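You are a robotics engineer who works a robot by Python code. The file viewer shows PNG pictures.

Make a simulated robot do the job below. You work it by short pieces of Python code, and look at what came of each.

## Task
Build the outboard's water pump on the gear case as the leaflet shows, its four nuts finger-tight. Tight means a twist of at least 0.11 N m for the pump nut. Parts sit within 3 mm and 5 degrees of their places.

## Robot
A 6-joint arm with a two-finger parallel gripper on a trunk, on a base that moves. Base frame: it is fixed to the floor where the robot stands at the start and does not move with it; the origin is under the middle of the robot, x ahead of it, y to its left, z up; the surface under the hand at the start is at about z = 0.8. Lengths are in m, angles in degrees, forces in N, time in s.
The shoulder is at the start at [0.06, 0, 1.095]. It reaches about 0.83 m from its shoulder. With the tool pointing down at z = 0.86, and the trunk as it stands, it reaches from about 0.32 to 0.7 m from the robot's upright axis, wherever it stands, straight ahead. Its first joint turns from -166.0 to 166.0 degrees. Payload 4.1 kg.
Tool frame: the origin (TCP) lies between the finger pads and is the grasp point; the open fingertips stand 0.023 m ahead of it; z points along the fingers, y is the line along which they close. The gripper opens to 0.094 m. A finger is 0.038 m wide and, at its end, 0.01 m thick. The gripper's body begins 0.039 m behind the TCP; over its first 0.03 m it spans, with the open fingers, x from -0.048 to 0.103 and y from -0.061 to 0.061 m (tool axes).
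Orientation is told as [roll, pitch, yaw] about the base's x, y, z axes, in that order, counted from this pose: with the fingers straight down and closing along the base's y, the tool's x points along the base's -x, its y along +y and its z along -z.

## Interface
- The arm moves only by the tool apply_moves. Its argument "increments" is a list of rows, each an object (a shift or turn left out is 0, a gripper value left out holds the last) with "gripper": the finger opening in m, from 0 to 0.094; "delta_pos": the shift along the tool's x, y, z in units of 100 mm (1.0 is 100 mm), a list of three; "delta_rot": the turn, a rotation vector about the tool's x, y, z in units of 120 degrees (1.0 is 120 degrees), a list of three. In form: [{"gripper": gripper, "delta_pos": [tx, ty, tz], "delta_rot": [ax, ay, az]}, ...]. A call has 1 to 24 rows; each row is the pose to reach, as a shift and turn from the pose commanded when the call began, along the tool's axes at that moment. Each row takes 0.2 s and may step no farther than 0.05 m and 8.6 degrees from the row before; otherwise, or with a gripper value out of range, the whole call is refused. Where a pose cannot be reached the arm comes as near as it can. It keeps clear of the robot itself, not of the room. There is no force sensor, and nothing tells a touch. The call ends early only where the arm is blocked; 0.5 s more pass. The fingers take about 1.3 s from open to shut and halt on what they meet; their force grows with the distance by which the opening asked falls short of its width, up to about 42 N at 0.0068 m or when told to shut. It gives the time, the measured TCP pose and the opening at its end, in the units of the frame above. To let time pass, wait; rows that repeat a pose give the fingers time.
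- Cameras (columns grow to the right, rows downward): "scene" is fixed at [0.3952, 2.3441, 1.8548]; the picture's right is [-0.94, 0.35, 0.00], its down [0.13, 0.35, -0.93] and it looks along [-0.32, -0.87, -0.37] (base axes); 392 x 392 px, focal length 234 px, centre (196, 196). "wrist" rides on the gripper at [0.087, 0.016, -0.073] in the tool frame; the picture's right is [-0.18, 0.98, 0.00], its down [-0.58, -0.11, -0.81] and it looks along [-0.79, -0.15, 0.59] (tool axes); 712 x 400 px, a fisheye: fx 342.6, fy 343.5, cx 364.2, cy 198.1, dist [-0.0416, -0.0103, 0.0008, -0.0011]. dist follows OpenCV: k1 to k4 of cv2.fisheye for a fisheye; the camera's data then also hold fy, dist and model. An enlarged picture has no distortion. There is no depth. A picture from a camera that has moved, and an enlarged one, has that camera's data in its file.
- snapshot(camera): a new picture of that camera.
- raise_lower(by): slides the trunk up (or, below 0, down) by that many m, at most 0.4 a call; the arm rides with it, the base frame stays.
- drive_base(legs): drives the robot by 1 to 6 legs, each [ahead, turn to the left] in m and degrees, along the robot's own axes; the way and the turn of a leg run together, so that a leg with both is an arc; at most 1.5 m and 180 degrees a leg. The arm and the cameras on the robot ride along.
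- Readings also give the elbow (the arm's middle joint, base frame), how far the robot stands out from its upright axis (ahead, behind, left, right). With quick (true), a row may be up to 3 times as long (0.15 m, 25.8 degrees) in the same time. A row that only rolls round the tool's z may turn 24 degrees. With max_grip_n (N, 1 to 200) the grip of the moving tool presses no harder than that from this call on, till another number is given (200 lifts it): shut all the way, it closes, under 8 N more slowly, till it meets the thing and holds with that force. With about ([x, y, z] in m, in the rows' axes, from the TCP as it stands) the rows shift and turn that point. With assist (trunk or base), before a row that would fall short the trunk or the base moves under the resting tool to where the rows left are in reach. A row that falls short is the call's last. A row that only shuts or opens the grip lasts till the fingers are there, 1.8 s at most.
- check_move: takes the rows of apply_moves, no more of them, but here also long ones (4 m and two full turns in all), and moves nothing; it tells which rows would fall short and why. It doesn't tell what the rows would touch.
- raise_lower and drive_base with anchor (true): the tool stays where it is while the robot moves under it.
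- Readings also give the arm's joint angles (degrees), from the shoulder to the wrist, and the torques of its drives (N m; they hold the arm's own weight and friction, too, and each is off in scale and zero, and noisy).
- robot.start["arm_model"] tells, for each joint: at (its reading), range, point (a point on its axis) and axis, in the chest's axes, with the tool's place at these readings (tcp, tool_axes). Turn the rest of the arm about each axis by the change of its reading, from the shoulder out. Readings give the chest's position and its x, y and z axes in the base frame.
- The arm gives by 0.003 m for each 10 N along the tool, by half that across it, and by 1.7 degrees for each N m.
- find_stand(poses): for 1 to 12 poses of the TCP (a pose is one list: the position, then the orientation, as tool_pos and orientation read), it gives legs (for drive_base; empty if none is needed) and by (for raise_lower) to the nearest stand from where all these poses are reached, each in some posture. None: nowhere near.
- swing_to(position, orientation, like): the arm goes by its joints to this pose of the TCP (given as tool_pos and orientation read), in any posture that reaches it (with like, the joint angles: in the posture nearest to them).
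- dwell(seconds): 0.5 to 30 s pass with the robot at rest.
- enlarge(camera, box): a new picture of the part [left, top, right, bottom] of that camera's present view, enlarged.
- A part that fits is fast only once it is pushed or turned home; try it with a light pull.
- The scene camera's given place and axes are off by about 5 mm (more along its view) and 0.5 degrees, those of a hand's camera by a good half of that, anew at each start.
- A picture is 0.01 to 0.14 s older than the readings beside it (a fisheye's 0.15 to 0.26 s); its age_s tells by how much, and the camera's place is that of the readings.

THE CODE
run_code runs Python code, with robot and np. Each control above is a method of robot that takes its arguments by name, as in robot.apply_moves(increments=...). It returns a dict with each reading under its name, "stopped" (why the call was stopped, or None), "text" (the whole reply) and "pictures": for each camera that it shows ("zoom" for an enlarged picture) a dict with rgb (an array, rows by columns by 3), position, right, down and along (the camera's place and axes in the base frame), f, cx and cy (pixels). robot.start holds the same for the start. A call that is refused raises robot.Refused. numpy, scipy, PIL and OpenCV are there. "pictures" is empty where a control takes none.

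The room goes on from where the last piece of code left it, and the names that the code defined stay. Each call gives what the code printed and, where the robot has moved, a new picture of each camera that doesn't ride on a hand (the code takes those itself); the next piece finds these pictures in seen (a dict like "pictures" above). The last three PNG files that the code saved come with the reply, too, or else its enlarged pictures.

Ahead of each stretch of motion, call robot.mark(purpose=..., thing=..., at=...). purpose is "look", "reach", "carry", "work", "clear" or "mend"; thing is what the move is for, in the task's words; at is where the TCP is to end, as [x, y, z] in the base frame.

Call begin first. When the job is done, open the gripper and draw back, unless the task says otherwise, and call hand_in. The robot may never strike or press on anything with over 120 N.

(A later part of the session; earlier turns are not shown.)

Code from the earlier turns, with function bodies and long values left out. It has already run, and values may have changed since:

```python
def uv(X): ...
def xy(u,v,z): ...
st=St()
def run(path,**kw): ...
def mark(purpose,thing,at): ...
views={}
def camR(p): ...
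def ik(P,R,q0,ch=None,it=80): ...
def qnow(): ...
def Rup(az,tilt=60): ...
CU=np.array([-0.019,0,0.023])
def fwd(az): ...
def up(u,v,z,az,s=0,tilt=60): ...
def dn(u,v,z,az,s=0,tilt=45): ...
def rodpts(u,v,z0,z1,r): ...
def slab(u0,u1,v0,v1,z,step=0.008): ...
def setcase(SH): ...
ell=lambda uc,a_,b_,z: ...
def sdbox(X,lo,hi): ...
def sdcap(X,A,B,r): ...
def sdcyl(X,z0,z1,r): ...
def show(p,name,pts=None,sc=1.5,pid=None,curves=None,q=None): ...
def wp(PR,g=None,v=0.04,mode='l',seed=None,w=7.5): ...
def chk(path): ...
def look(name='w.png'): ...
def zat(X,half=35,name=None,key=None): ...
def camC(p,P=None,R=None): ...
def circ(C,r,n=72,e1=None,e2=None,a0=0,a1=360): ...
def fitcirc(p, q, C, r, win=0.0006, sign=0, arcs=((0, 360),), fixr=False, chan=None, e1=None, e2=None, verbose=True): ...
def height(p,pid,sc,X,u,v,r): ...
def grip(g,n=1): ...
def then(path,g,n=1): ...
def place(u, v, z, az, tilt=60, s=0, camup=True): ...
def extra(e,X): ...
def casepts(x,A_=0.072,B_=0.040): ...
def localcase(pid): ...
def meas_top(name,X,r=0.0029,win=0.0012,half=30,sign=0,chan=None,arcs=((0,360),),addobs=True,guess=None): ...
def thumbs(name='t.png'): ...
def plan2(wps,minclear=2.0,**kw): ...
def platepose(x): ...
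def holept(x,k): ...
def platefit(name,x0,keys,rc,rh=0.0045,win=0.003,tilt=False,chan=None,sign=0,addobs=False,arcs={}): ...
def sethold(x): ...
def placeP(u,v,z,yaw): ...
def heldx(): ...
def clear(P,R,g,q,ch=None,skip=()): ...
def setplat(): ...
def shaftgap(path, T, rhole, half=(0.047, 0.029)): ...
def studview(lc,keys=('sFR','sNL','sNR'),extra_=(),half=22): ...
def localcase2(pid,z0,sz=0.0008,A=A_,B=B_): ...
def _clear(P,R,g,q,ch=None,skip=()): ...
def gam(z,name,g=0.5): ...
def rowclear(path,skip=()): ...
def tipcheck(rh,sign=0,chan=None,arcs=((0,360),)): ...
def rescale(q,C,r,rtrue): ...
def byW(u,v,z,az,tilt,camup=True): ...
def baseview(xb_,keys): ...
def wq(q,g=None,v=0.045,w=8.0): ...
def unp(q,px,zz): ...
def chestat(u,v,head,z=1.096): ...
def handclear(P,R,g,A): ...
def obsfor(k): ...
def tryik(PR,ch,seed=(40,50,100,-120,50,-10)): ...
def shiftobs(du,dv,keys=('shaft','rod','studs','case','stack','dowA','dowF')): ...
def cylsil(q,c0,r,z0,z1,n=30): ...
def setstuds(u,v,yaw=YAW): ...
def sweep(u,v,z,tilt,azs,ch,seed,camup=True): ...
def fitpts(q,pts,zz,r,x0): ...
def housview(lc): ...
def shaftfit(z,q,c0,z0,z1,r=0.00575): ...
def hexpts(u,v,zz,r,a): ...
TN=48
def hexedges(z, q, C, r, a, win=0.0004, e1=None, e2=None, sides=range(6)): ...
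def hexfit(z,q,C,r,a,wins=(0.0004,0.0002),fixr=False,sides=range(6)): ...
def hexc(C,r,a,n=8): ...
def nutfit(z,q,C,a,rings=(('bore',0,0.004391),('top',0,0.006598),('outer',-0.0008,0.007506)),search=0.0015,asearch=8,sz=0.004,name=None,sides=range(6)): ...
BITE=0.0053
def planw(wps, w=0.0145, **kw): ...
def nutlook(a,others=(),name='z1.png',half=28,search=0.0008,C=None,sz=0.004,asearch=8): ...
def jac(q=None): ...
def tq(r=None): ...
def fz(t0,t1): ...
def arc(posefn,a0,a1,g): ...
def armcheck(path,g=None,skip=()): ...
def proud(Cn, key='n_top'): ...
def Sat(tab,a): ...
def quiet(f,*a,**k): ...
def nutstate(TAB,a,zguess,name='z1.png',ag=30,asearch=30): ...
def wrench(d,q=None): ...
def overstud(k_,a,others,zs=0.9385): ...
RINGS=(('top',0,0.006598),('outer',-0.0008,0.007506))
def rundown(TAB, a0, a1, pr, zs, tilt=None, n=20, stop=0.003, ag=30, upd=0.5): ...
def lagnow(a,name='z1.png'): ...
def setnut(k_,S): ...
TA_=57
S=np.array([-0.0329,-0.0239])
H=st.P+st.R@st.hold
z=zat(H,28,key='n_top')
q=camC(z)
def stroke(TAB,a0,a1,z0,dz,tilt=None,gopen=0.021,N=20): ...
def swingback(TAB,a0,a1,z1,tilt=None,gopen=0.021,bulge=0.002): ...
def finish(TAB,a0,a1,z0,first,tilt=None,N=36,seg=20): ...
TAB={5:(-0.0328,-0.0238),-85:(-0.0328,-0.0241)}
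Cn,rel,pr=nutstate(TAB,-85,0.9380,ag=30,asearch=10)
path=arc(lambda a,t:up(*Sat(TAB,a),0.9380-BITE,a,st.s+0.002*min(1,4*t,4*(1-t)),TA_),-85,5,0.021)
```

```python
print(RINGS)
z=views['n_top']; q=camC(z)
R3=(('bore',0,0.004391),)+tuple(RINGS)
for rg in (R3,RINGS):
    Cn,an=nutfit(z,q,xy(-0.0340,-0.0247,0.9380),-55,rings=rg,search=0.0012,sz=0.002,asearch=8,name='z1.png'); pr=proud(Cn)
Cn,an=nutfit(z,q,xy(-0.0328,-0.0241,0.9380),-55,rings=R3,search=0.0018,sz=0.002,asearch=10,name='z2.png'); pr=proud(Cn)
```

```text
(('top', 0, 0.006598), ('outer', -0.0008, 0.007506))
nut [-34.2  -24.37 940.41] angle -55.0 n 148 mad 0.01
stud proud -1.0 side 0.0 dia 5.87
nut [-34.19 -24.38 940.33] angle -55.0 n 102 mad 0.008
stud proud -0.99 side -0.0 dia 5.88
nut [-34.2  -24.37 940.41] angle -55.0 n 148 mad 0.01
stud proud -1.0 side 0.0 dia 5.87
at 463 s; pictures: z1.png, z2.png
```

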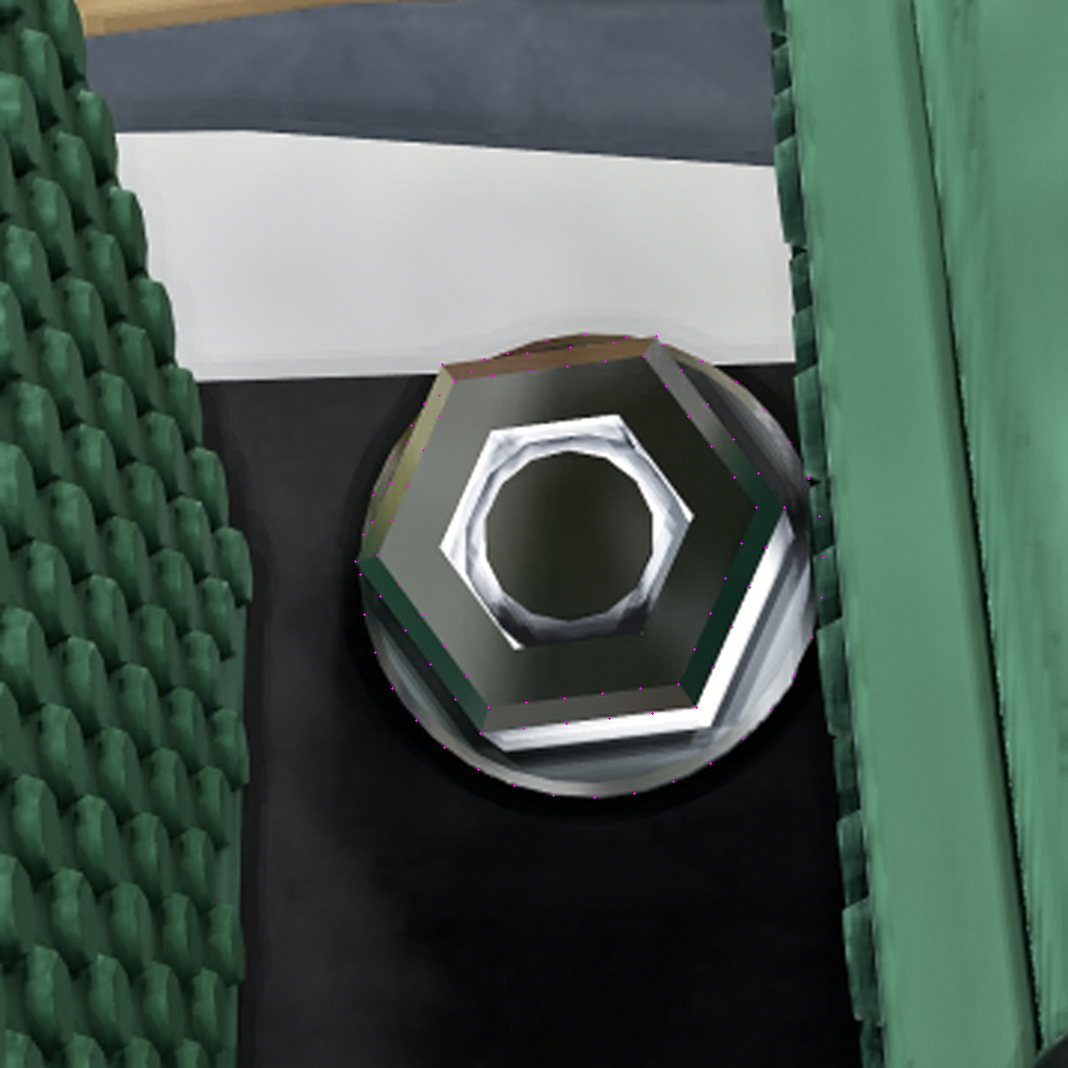

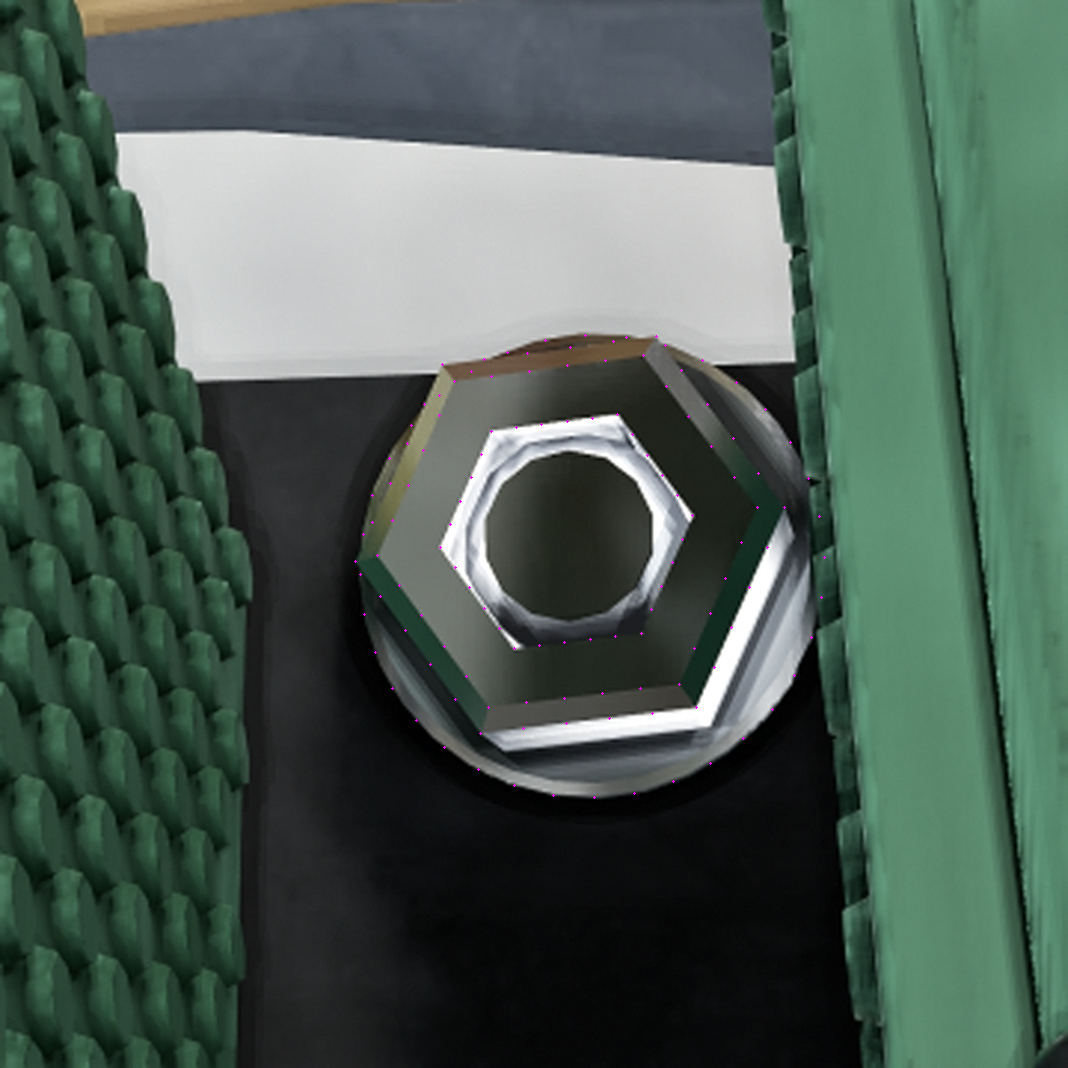

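```python
TAB={5:(-0.0329,-0.0239),-85:(-0.0342,-0.0244)}; ZS_=[0.9380,0.9394]
def nutstate(TAB,a,zguess,name='z1.png',ag=30,asearch=30):
    quiet(look,'w.png'); H=xy(*Sat(TAB,a),zguess); z=zat(H,28,key='n_top'); q=camC(z)
    Cn,an=quiet(nutfit,z,q,H,a+ag,rings=R3,search=0.0018,sz=0.002,asearch=asearch)
    Cn,an=quiet(nutfit,z,q,Cn,an,rings=RINGS,search=0.00015,sz=0.002,asearch=2,name=name)
    pr=quiet(proud,Cn); rel=(an-a)%60
    print(f't {st.last["time"]} heading {a} nut {(uv(Cn)*1000).round(1)} rel angle {rel:.1f} proud {pr*1000:.2f} w {st.last["gripper_width"]}'); return Cn,rel,pr
out=rundown(TAB,5,-85,-0.001,ZS_,TA_,n=3,ag=30); print(out,TAB,ZS_)
```

```text
t 465.6 heading 5 nut [-32.6 -23.7 939.8] rel angle 0.2 proud -0.95 w 0.0214
t 470.2 heading -85 nut [-33.6 -24.  939.2] rel angle 2.2 proud -0.69 w 0.0211
t 473.1 heading 5 nut [-33.  -23.7 939.5] rel angle 32.4 proud -0.66 w 0.0211
t 477.4 heading -85 nut [-33.3 -23.9 938.7] rel angle 30.3 proud -0.37 w 0.0211
t 480.4 heading 5 nut [-32.9 -23.4 939.7] rel angle 0.2 proud -0.29 w 0.0211
t 484.9 heading -85 nut [-33.8 -24.1 939.6] rel angle 1.9 proud -0.08 w 0.0243
(np.float64(-4.572084581012472e-05), np.float64(1.8877669294905246), -85) {5: (np.float64(-0.032884061127299746), np.float64(-0.02357423429033978)), -85: (np.float64(-0.033693088659730364), np.float64(-0.024083885653379235))} [np.float64(0.9387817100656515), np.float64(0.9391065466484824)]
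at 485 s; pictures: scene, w.png, z1.png
```

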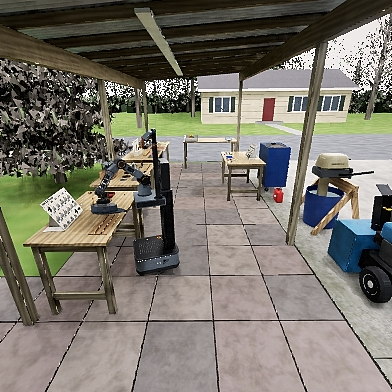

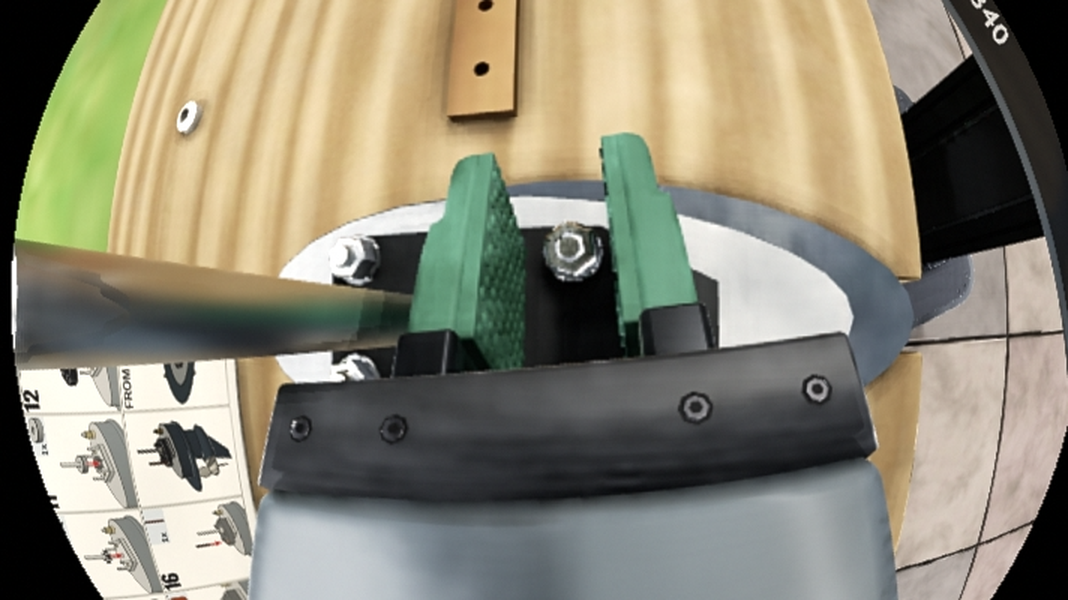

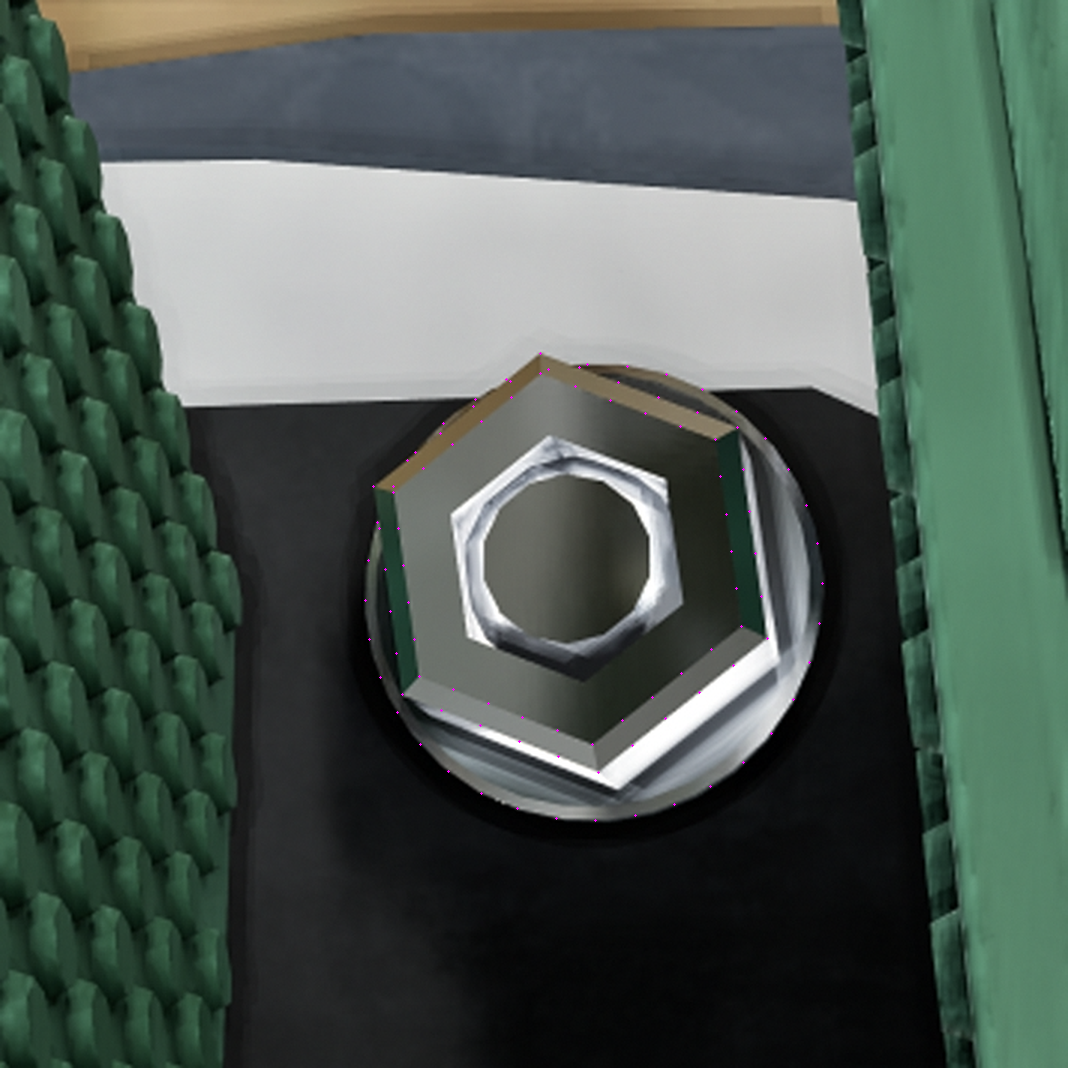

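```python
out=rundown(TAB,5,-85,out[0],ZS_,TA_,n=6,ag=out[1]); print(out,TAB,ZS_)
```

```text
t 487.9 heading 5 nut [-32.8 -23.9 939. ] rel angle 31.9 proud -0.05 w 0.0211
t 492.5 heading -85 nut [-33.7 -24.2 939.3] rel angle 30.4 proud 0.21 w 0.0215
t 495.3 heading 5 nut [-33.5 -23.5 939.3] rel angle 0.7 proud 0.29 w 0.0215
t 499.7 heading -85 nut [-33.6 -24.1 938.9] rel angle 1.0 proud 0.53 w 0.021
t 502.7 heading 5 nut [-33.4 -24.1 939.2] rel angle 31.3 proud 0.49 w 0.021
t 507.0 heading -85 nut [-33.8 -23.3 937.4] rel angle 30.1 proud 0.81 w 0.0214
t 510.0 heading 5 nut [-33.4 -23.7 938.9] rel angle 0.2 proud 0.93 w 0.0214
t 514.8 heading -85 nut [-33.8 -24.2 937.9] rel angle 2.1 proud 1.07 w 0.0212
t 517.6 heading 5 nut [-33.7 -22.9 938.2] rel angle 32.7 proud 1.17 w 0.0212
t 522.1 heading -85 nut [-33.4 -23.4 937.6] rel angle 30.2 proud 1.40 w 0.0213
t 525.0 heading 5 nut [-33.4 -23.3 937.8] rel angle 0.6 proud 1.47 w 0.0213
t 529.4 heading -85 nut [-33.7 -24.  936.4] rel angle 3.2 proud 1.77 w 0.0209
(np.float64(0.0017696698657764826), np.float64(3.233311484812745), -85) {5: (np.float64(-0.033445024213459434), np.float64(-0.023329132613098456)), -85: (np.float64(-0.03365238232905448), np.float64(-0.02383716571821529))} [np.float64(0.9393739157847543), np.float64(0.9387309098149788)]
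at 529 s; pictures: scene, w.png, z1.png
```

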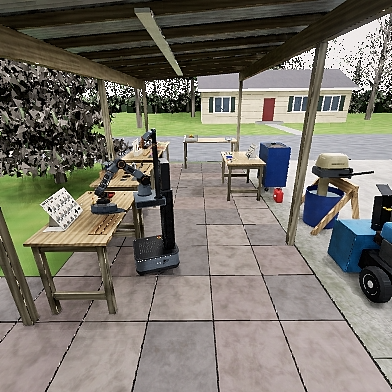

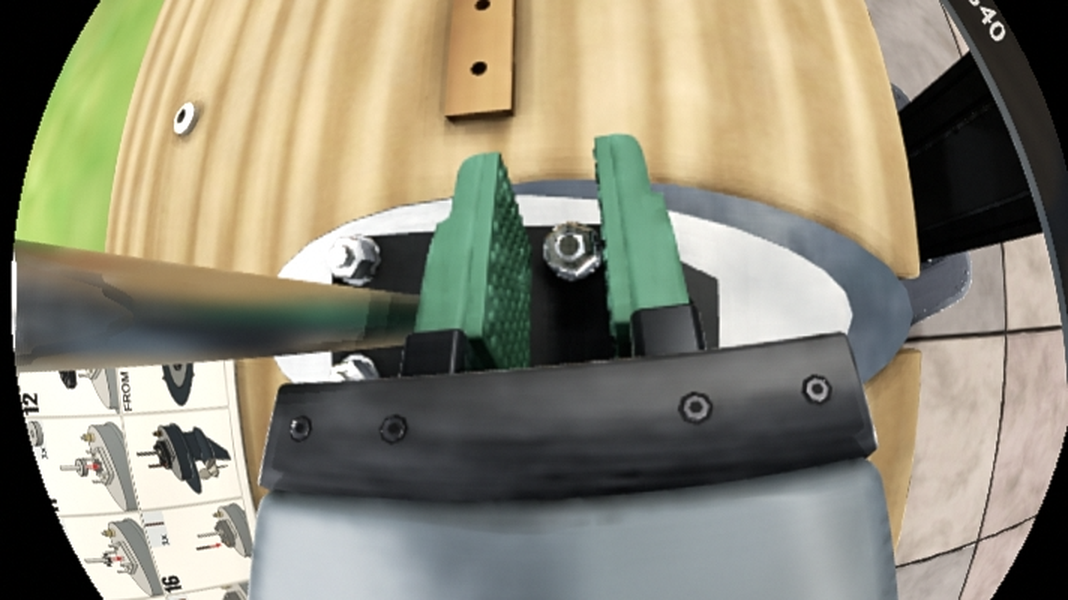

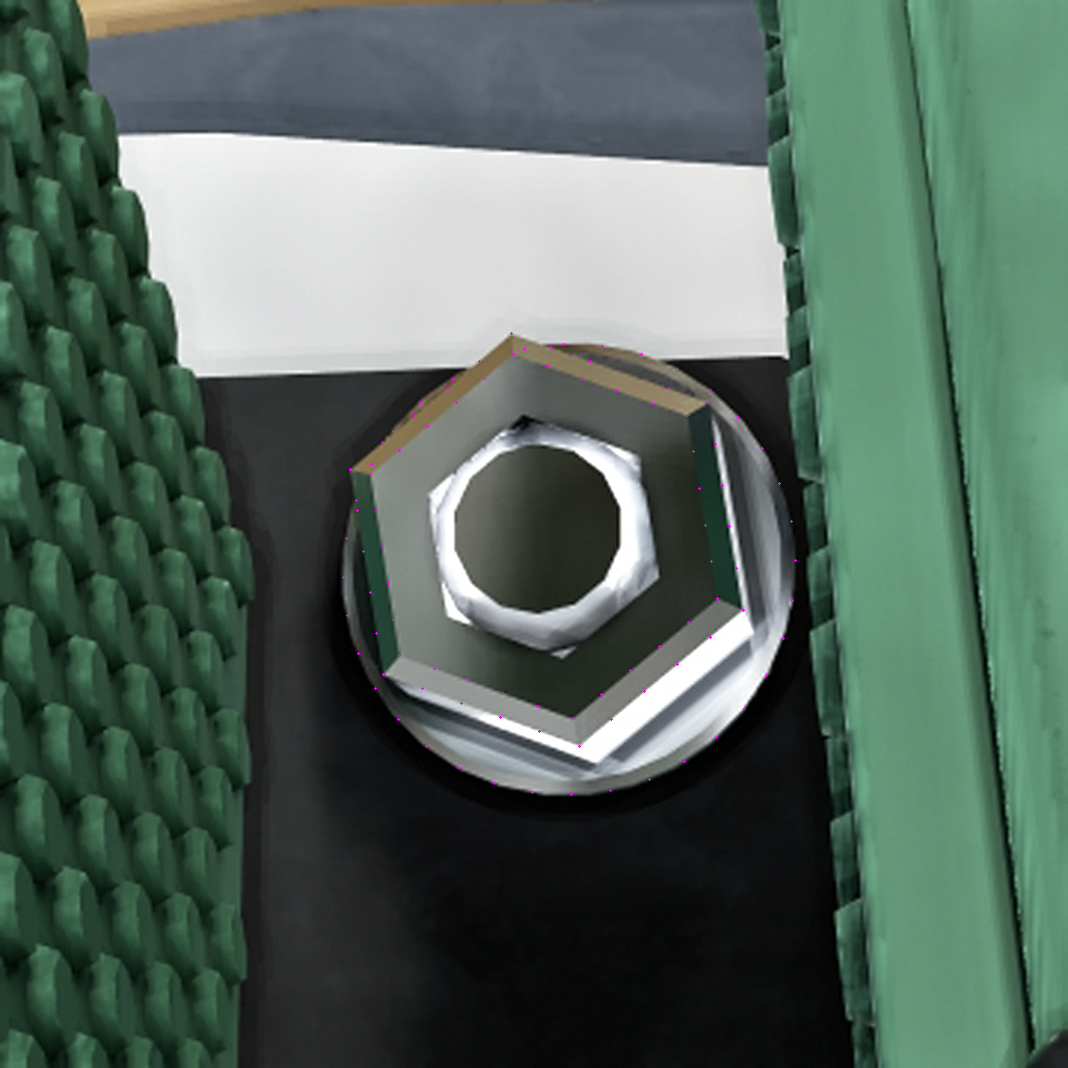

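```python
out=rundown(TAB,5,-85,out[0],ZS_,TA_,n=5,ag=out[1],stop=0.0032); print(out,TAB,ZS_)
```

```text
t 532.2 heading 5 nut [-33.  -23.3 937.8] rel angle 33.6 proud 1.69 w 0.0209
t 536.6 heading -85 nut [-33.5 -24.  936.9] rel angle 30.1 proud 2.15 w 0.0216
t 539.6 heading 5 nut [-33.5 -23.7 937. ] rel angle 0.1 proud 2.07 w 0.0216
t 543.8 heading -85 nut [-32.5 -24.1 936.7] rel angle 2.3 proud 2.38 w 0.0211
t 546.6 heading 5 nut [-33.6 -23.4 936.9] rel angle 33.0 proud 2.29 w 0.0211
t 551.2 heading -85 nut [-33.  -24.6 936.8] rel angle 30.0 proud 2.57 w 0.0213
t 554.2 heading 5 nut [-33.6 -24.  936.5] rel angle 0.1 proud 2.64 w 0.0213
t 559.2 heading -85 nut [-33.2 -23.5 935.2] rel angle 0.4 proud 3.05 w 0.025
t 562.0 heading 5 nut [-33.1 -23.1 936.1] rel angle 31.9 proud 2.98 w 0.0209
t 566.2 heading -85 nut [-33.3 -23.6 935.7] rel angle 30.1 proud 3.18 w 0.0212
(np.float64(0.003265598170143145), np.float64(30.08878747116168), -85) {5: (np.float64(-0.033331361920579866), np.float64(-0.023394400167776885)), -85: (np.float64(-0.033208560373099424), np.float64(-0.023773230599656754))} [np.float64(0.939173726874684), np.float64(0.9388624308788502)]
at 566 s; pictures: scene, w.png, z1.png
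```

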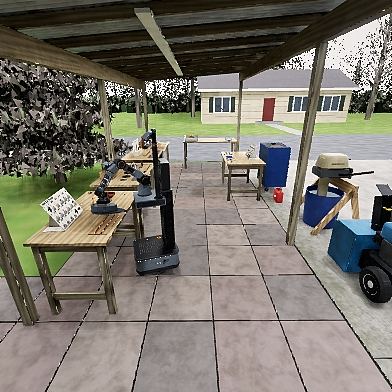

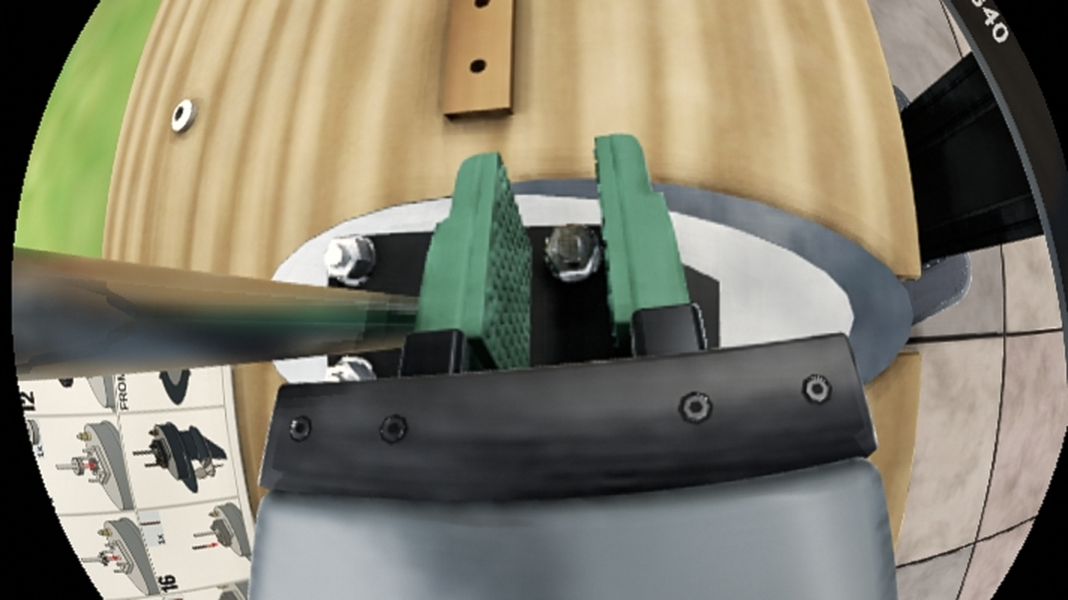

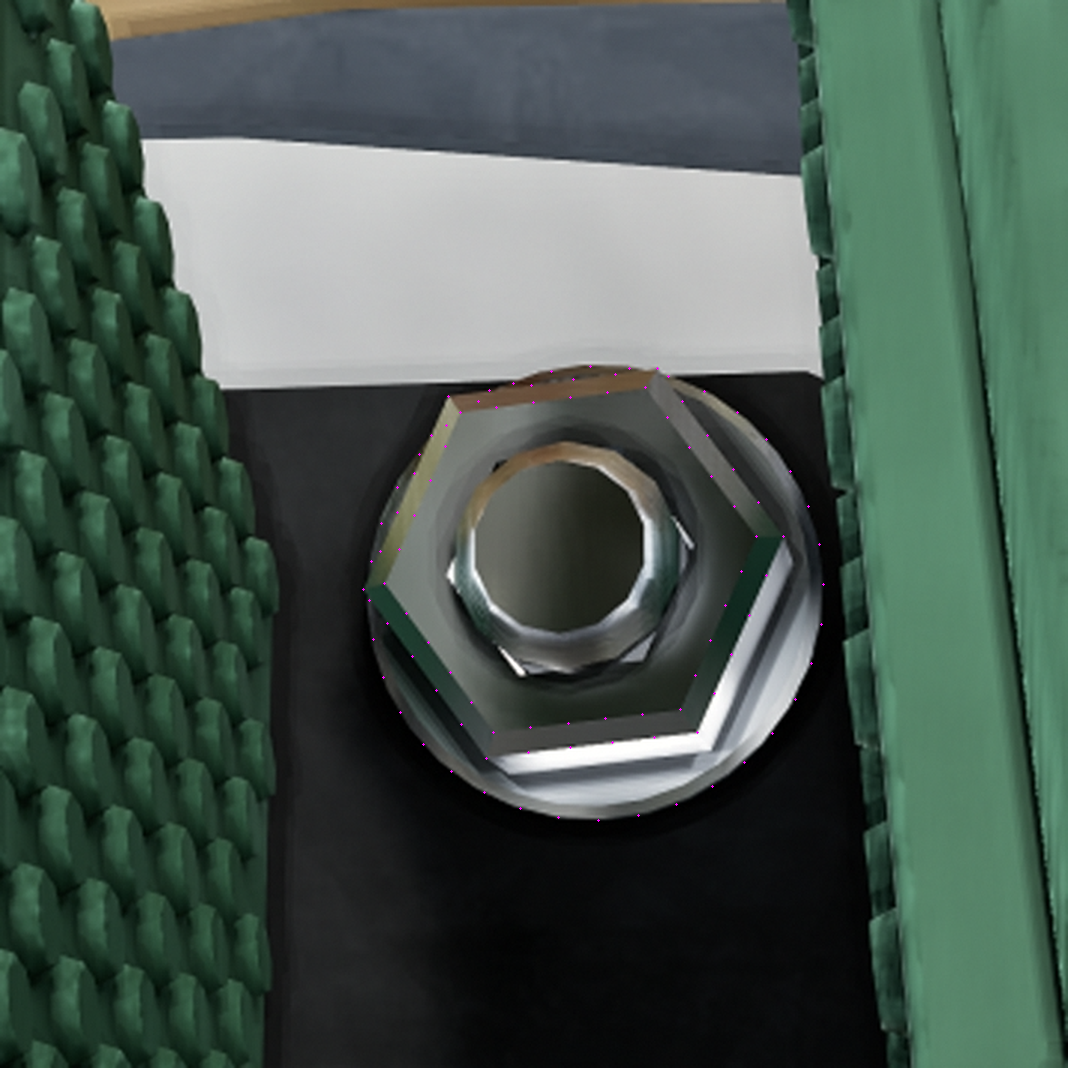

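```python
out=rundown(TAB,5,-85,out[0],ZS_,TA_,n=1,ag=out[1],stop=0.0036); print(out,TAB,ZS_)
```

```text
t 569.0 heading 5 nut [-33.1 -22.7 935.9] rel angle 0.6 proud 3.43 w 0.0212
t 573.9 heading -85 nut [-33.8 -23.9 935.2] rel angle 31.2 proud 3.55 w 0.0211
(np.float64(0.003602977472245729), np.float64(31.24097695894328), -85) {5: (np.float64(-0.033216089342877786), np.float64(-0.023047734082554262)), -85: (np.float64(-0.03348765084188937), np.float64(-0.023840673262401732))} [np.float64(0.9391762620436718), np.float64(0.9388498904484328)]
at 574 s; pictures: scene, w.png, z1.png
```

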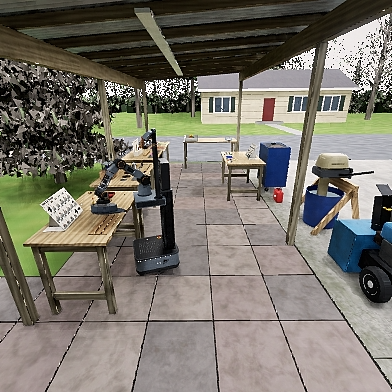

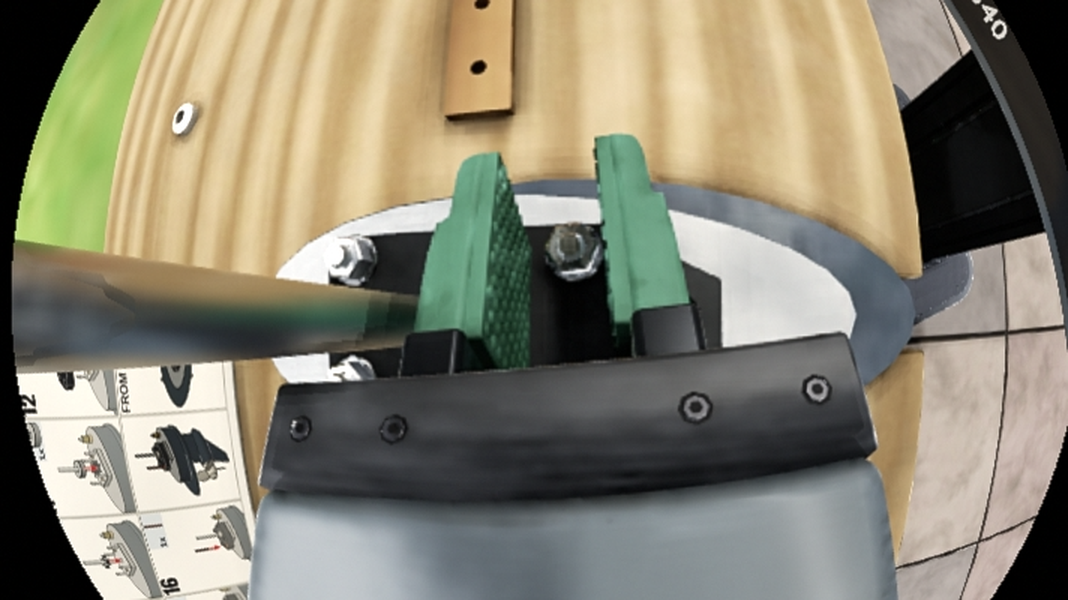

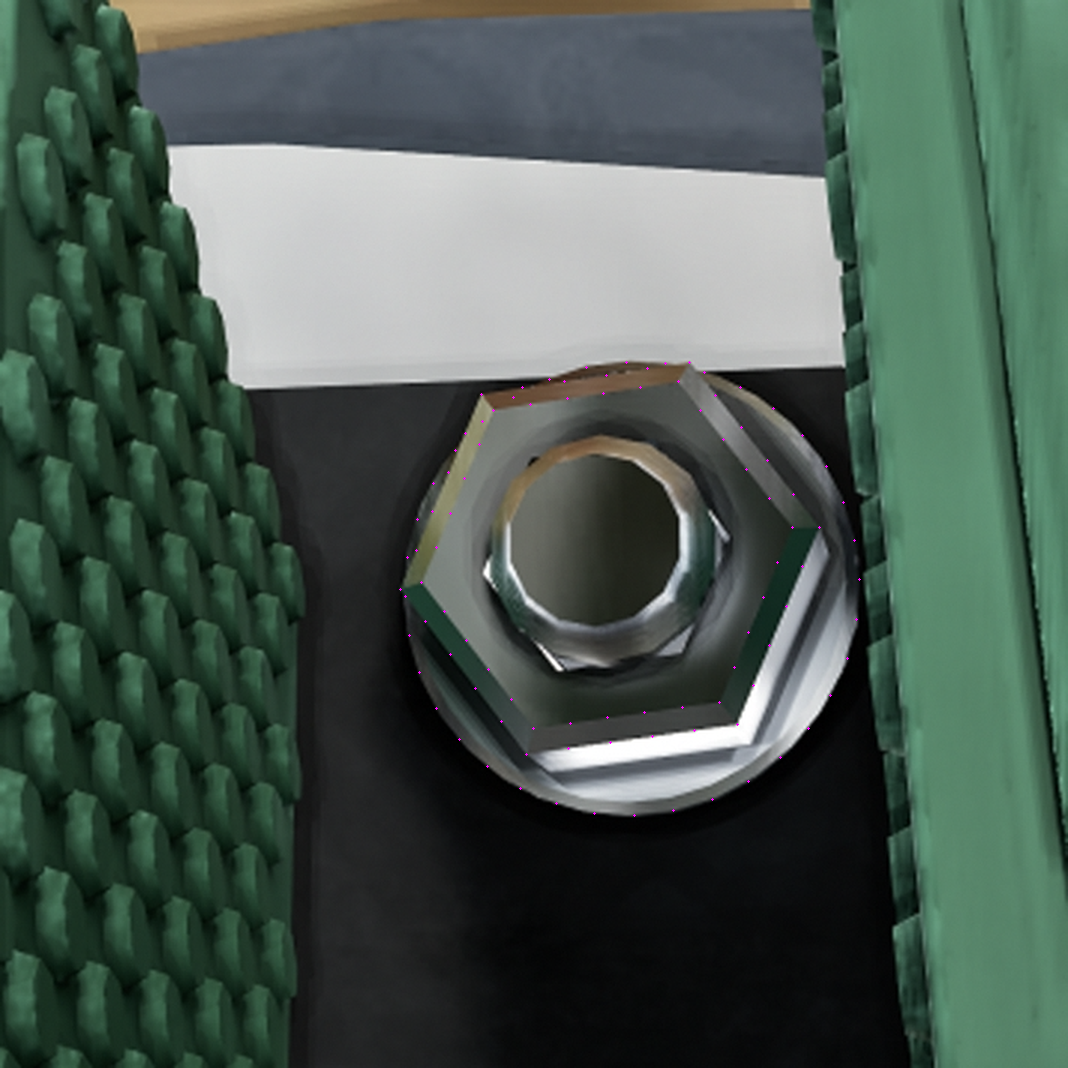

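```python
zt=0.9390-0.0036
quiet(swingback,TAB,-85,-24,zt,TA_); Cn,rel,pr=nutstate(TAB,-24,zt,ag=30,asearch=10)
assert abs(rel-30)<5 and np.linalg.norm(uv(Cn)[:2]-Sat(TAB,-24))<0.0013
res=finish(TAB,-24,-85,zt,40,TA_,N=36,seg=21); print(res)
```

```text
t 576.1 heading -24 nut [-32.1 -22.9 935.6] rel angle 30.3 proud 3.78 w 0.0211
t 578.3 heading -64 lag 1.0 w 0.0122 tq [  0.85 -15.65  -3.91  -0.3    1.28   0.1 ]
t 579.5 heading -85 lag 1.0 w 0.0122 tq [  0.68 -18.16  -4.24  -0.62   1.17   0.19]
(-85, np.float64(1.0), False)
at 580 s; pictures: scene, w.png, z1.png
```

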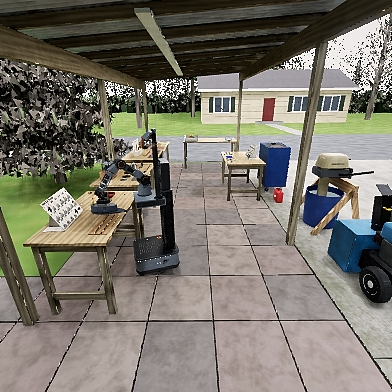

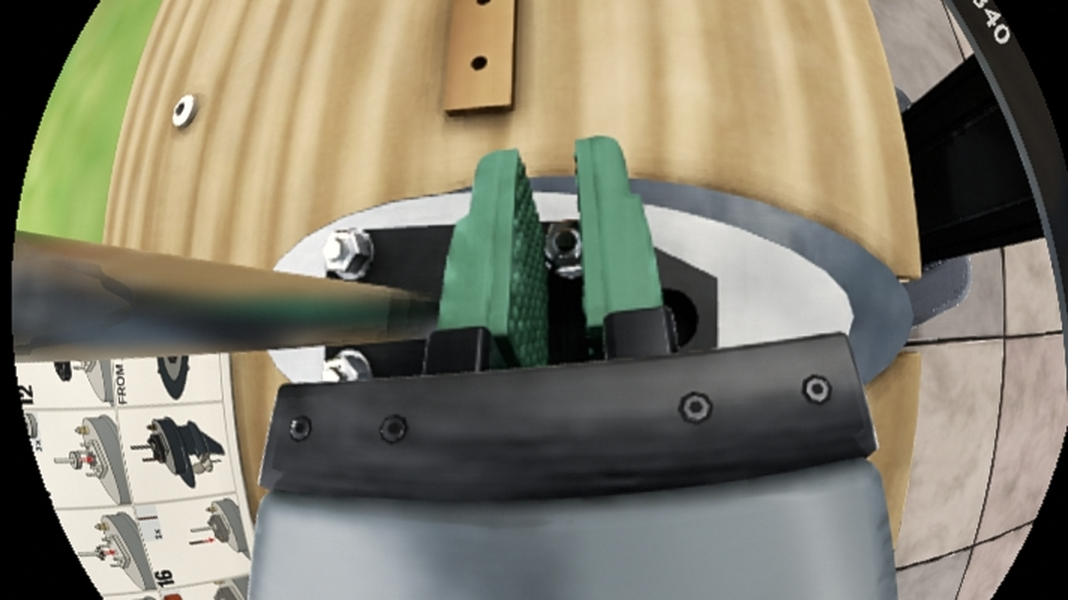

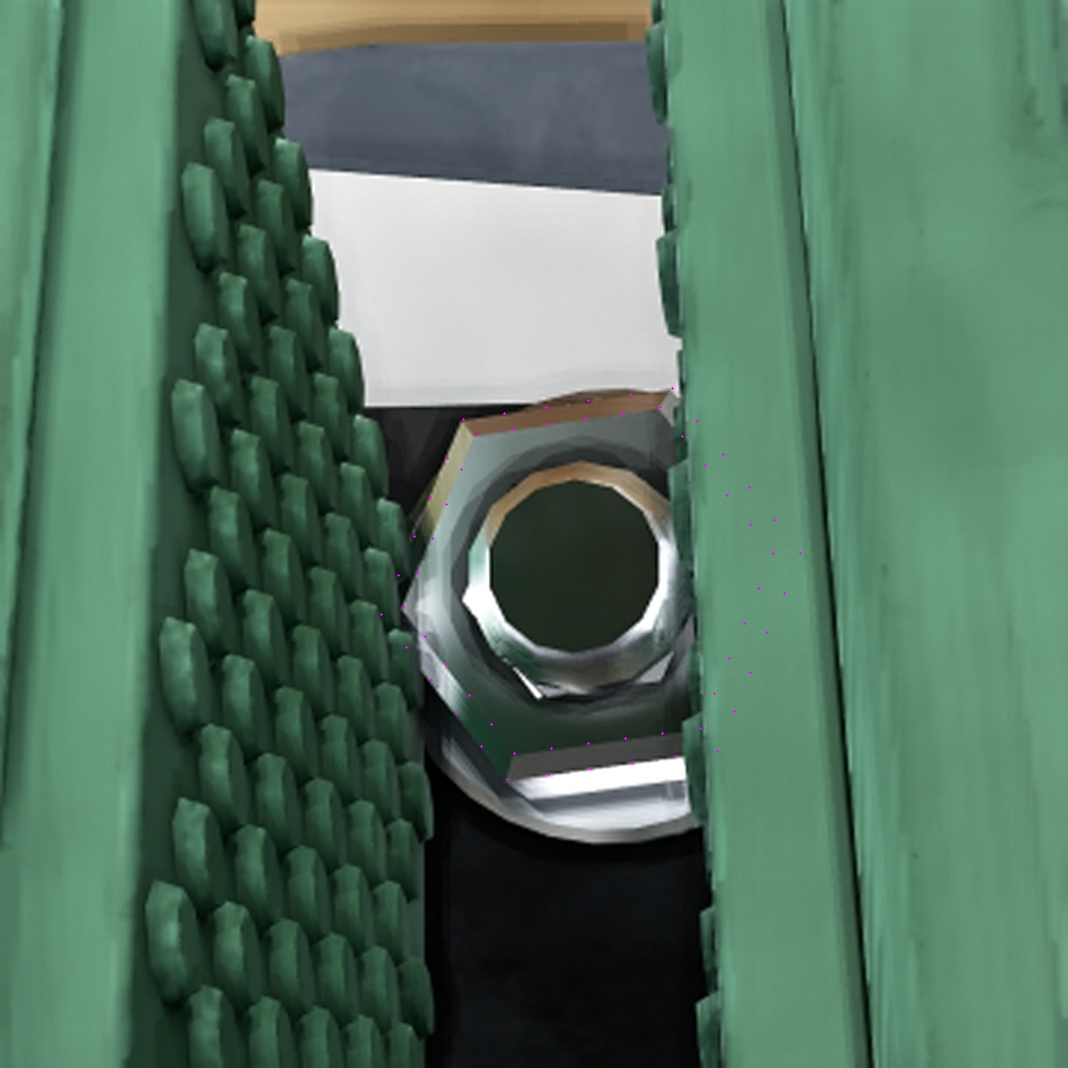

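```python
TAB[-24]=(-0.0325,-0.0230)
mark('work','pump nut',st.P); quiet(run,grip(0.021)); zt=0.9390-0.0038
quiet(swingback,TAB,-85,-24,zt,TA_); Cn,rel,pr=nutstate(TAB,-24,zt,ag=30,asearch=10)
assert abs(rel-30)<5 and np.linalg.norm(uv(Cn)[:2]-Sat(TAB,-24))<0.0013
res=finish(TAB,-24,-85,zt,25,TA_,N=36,seg=18); print(res)
```

```text
t 582.5 heading -24 nut [-33.1 -23.5 934.9] rel angle 30.9 proud 4.04 w 0.021
t 584.5 heading -49 lag 1.0 w 0.0121 tq [ -0.21 -15.09  -4.48  -0.47   0.89   0.16]
t 585.7 heading -67 lag 2.0 w 0.0122 tq [  0.53 -16.53  -4.2   -0.57   1.21   0.17]
t 586.9 heading -85 lag 3.0 w 0.0122 tq [  0.88 -18.67  -4.1   -0.57   1.71   0.26]
(-85, np.float64(3.0), False)
at 587 s; pictures: scene, w.png, z1.png
```

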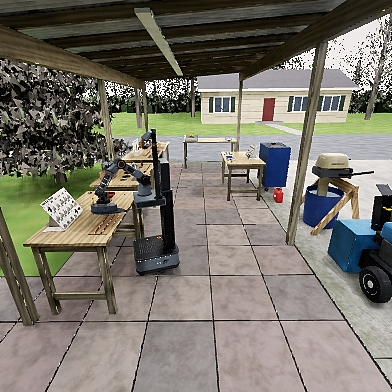

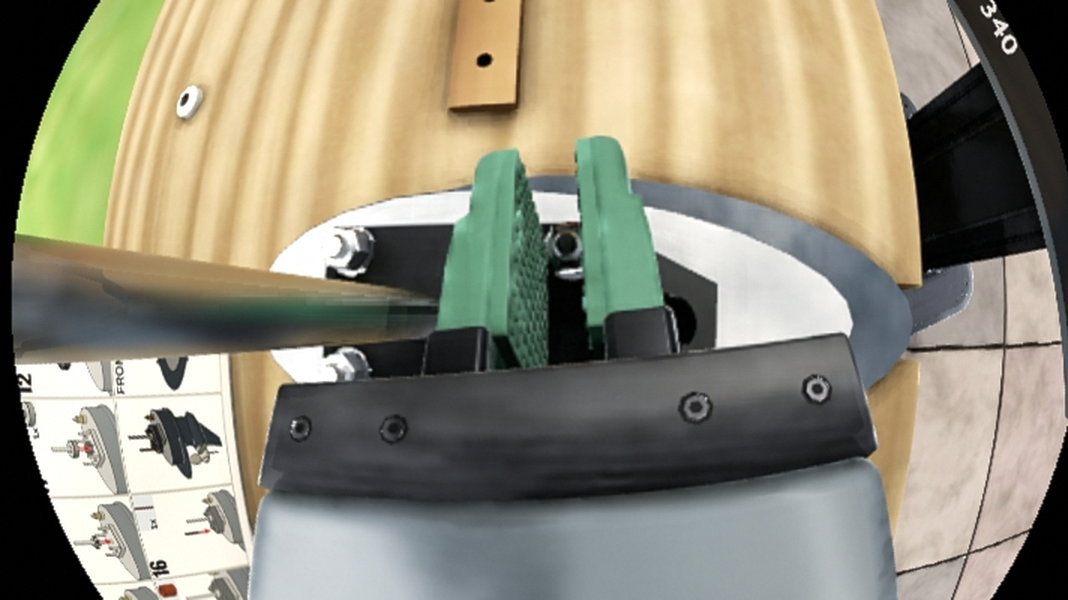

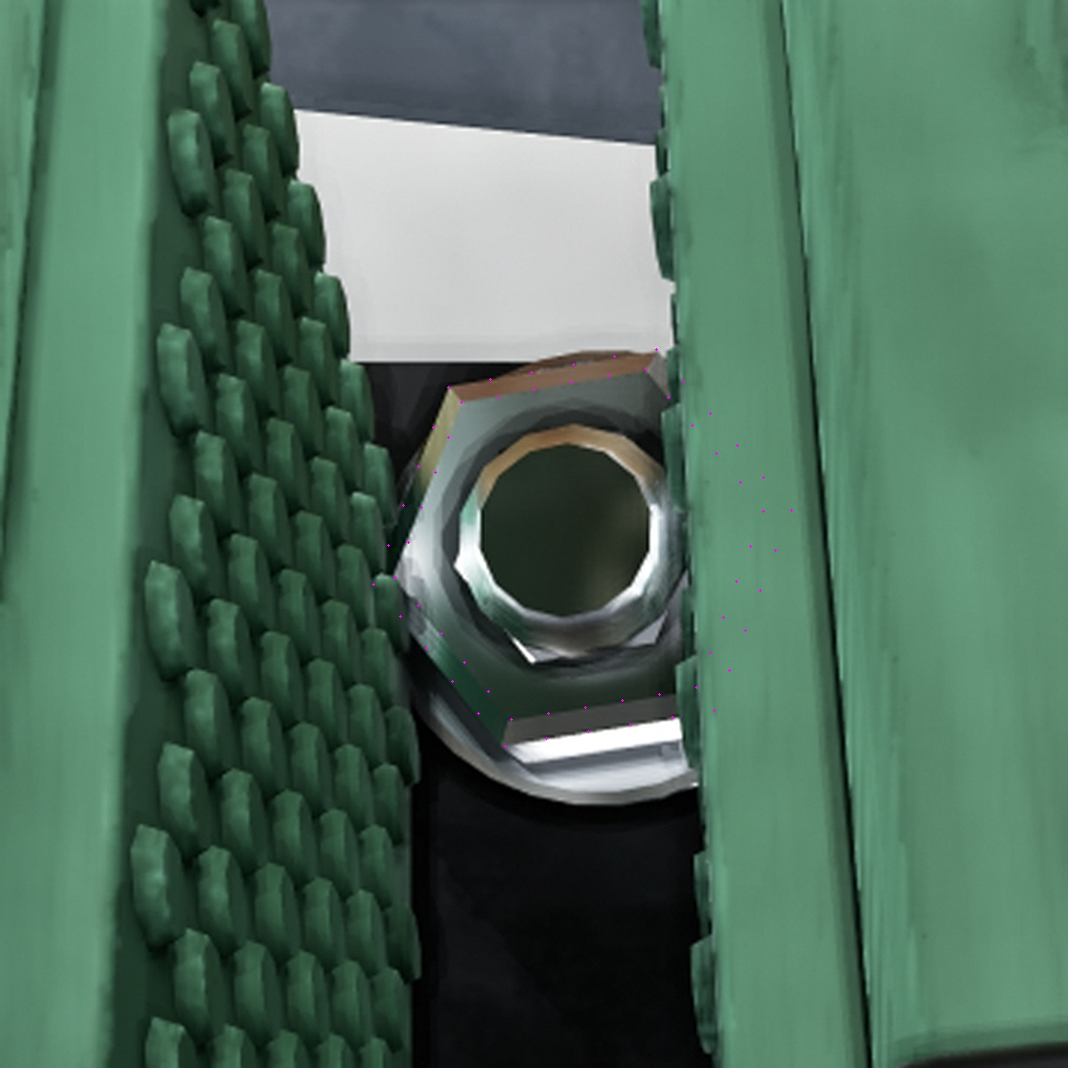

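```python
mark('work','pump nut',st.P); quiet(run,grip(0.021)); zt=0.9390-0.0040
quiet(swingback,TAB,-85,-22,zt,TA_); Cn,rel,pr=nutstate(TAB,-22,zt,ag=30,asearch=10)
assert abs(rel-30)<5 and np.linalg.norm(uv(Cn)[:2]-Sat(TAB,-22))<0.0013
res=finish(TAB,-22,-85,zt,17,TA_,N=36,seg=15); print(res)
```

```text
t 590.0 heading -22 nut [-32.2 -23.2 935.2] rel angle 29.8 proud 4.05 w 0.0212
t 591.8 heading -39 lag 3.0 w 0.0124 tq [  0.73 -15.42  -5.04  -0.48   1.75   0.21]
t 592.8 heading -54 lag 5.0 w 0.0125 tq [  0.69 -16.92  -5.17  -0.8    1.84   0.22]
t 594.2 heading -69 lag 16.0 w 0.0132 tq [  0.64 -16.19  -3.86  -0.46   1.21   0.26]
(-69, np.float64(16.0), True)
at 594 s; pictures: scene, w.png, z1.png
```

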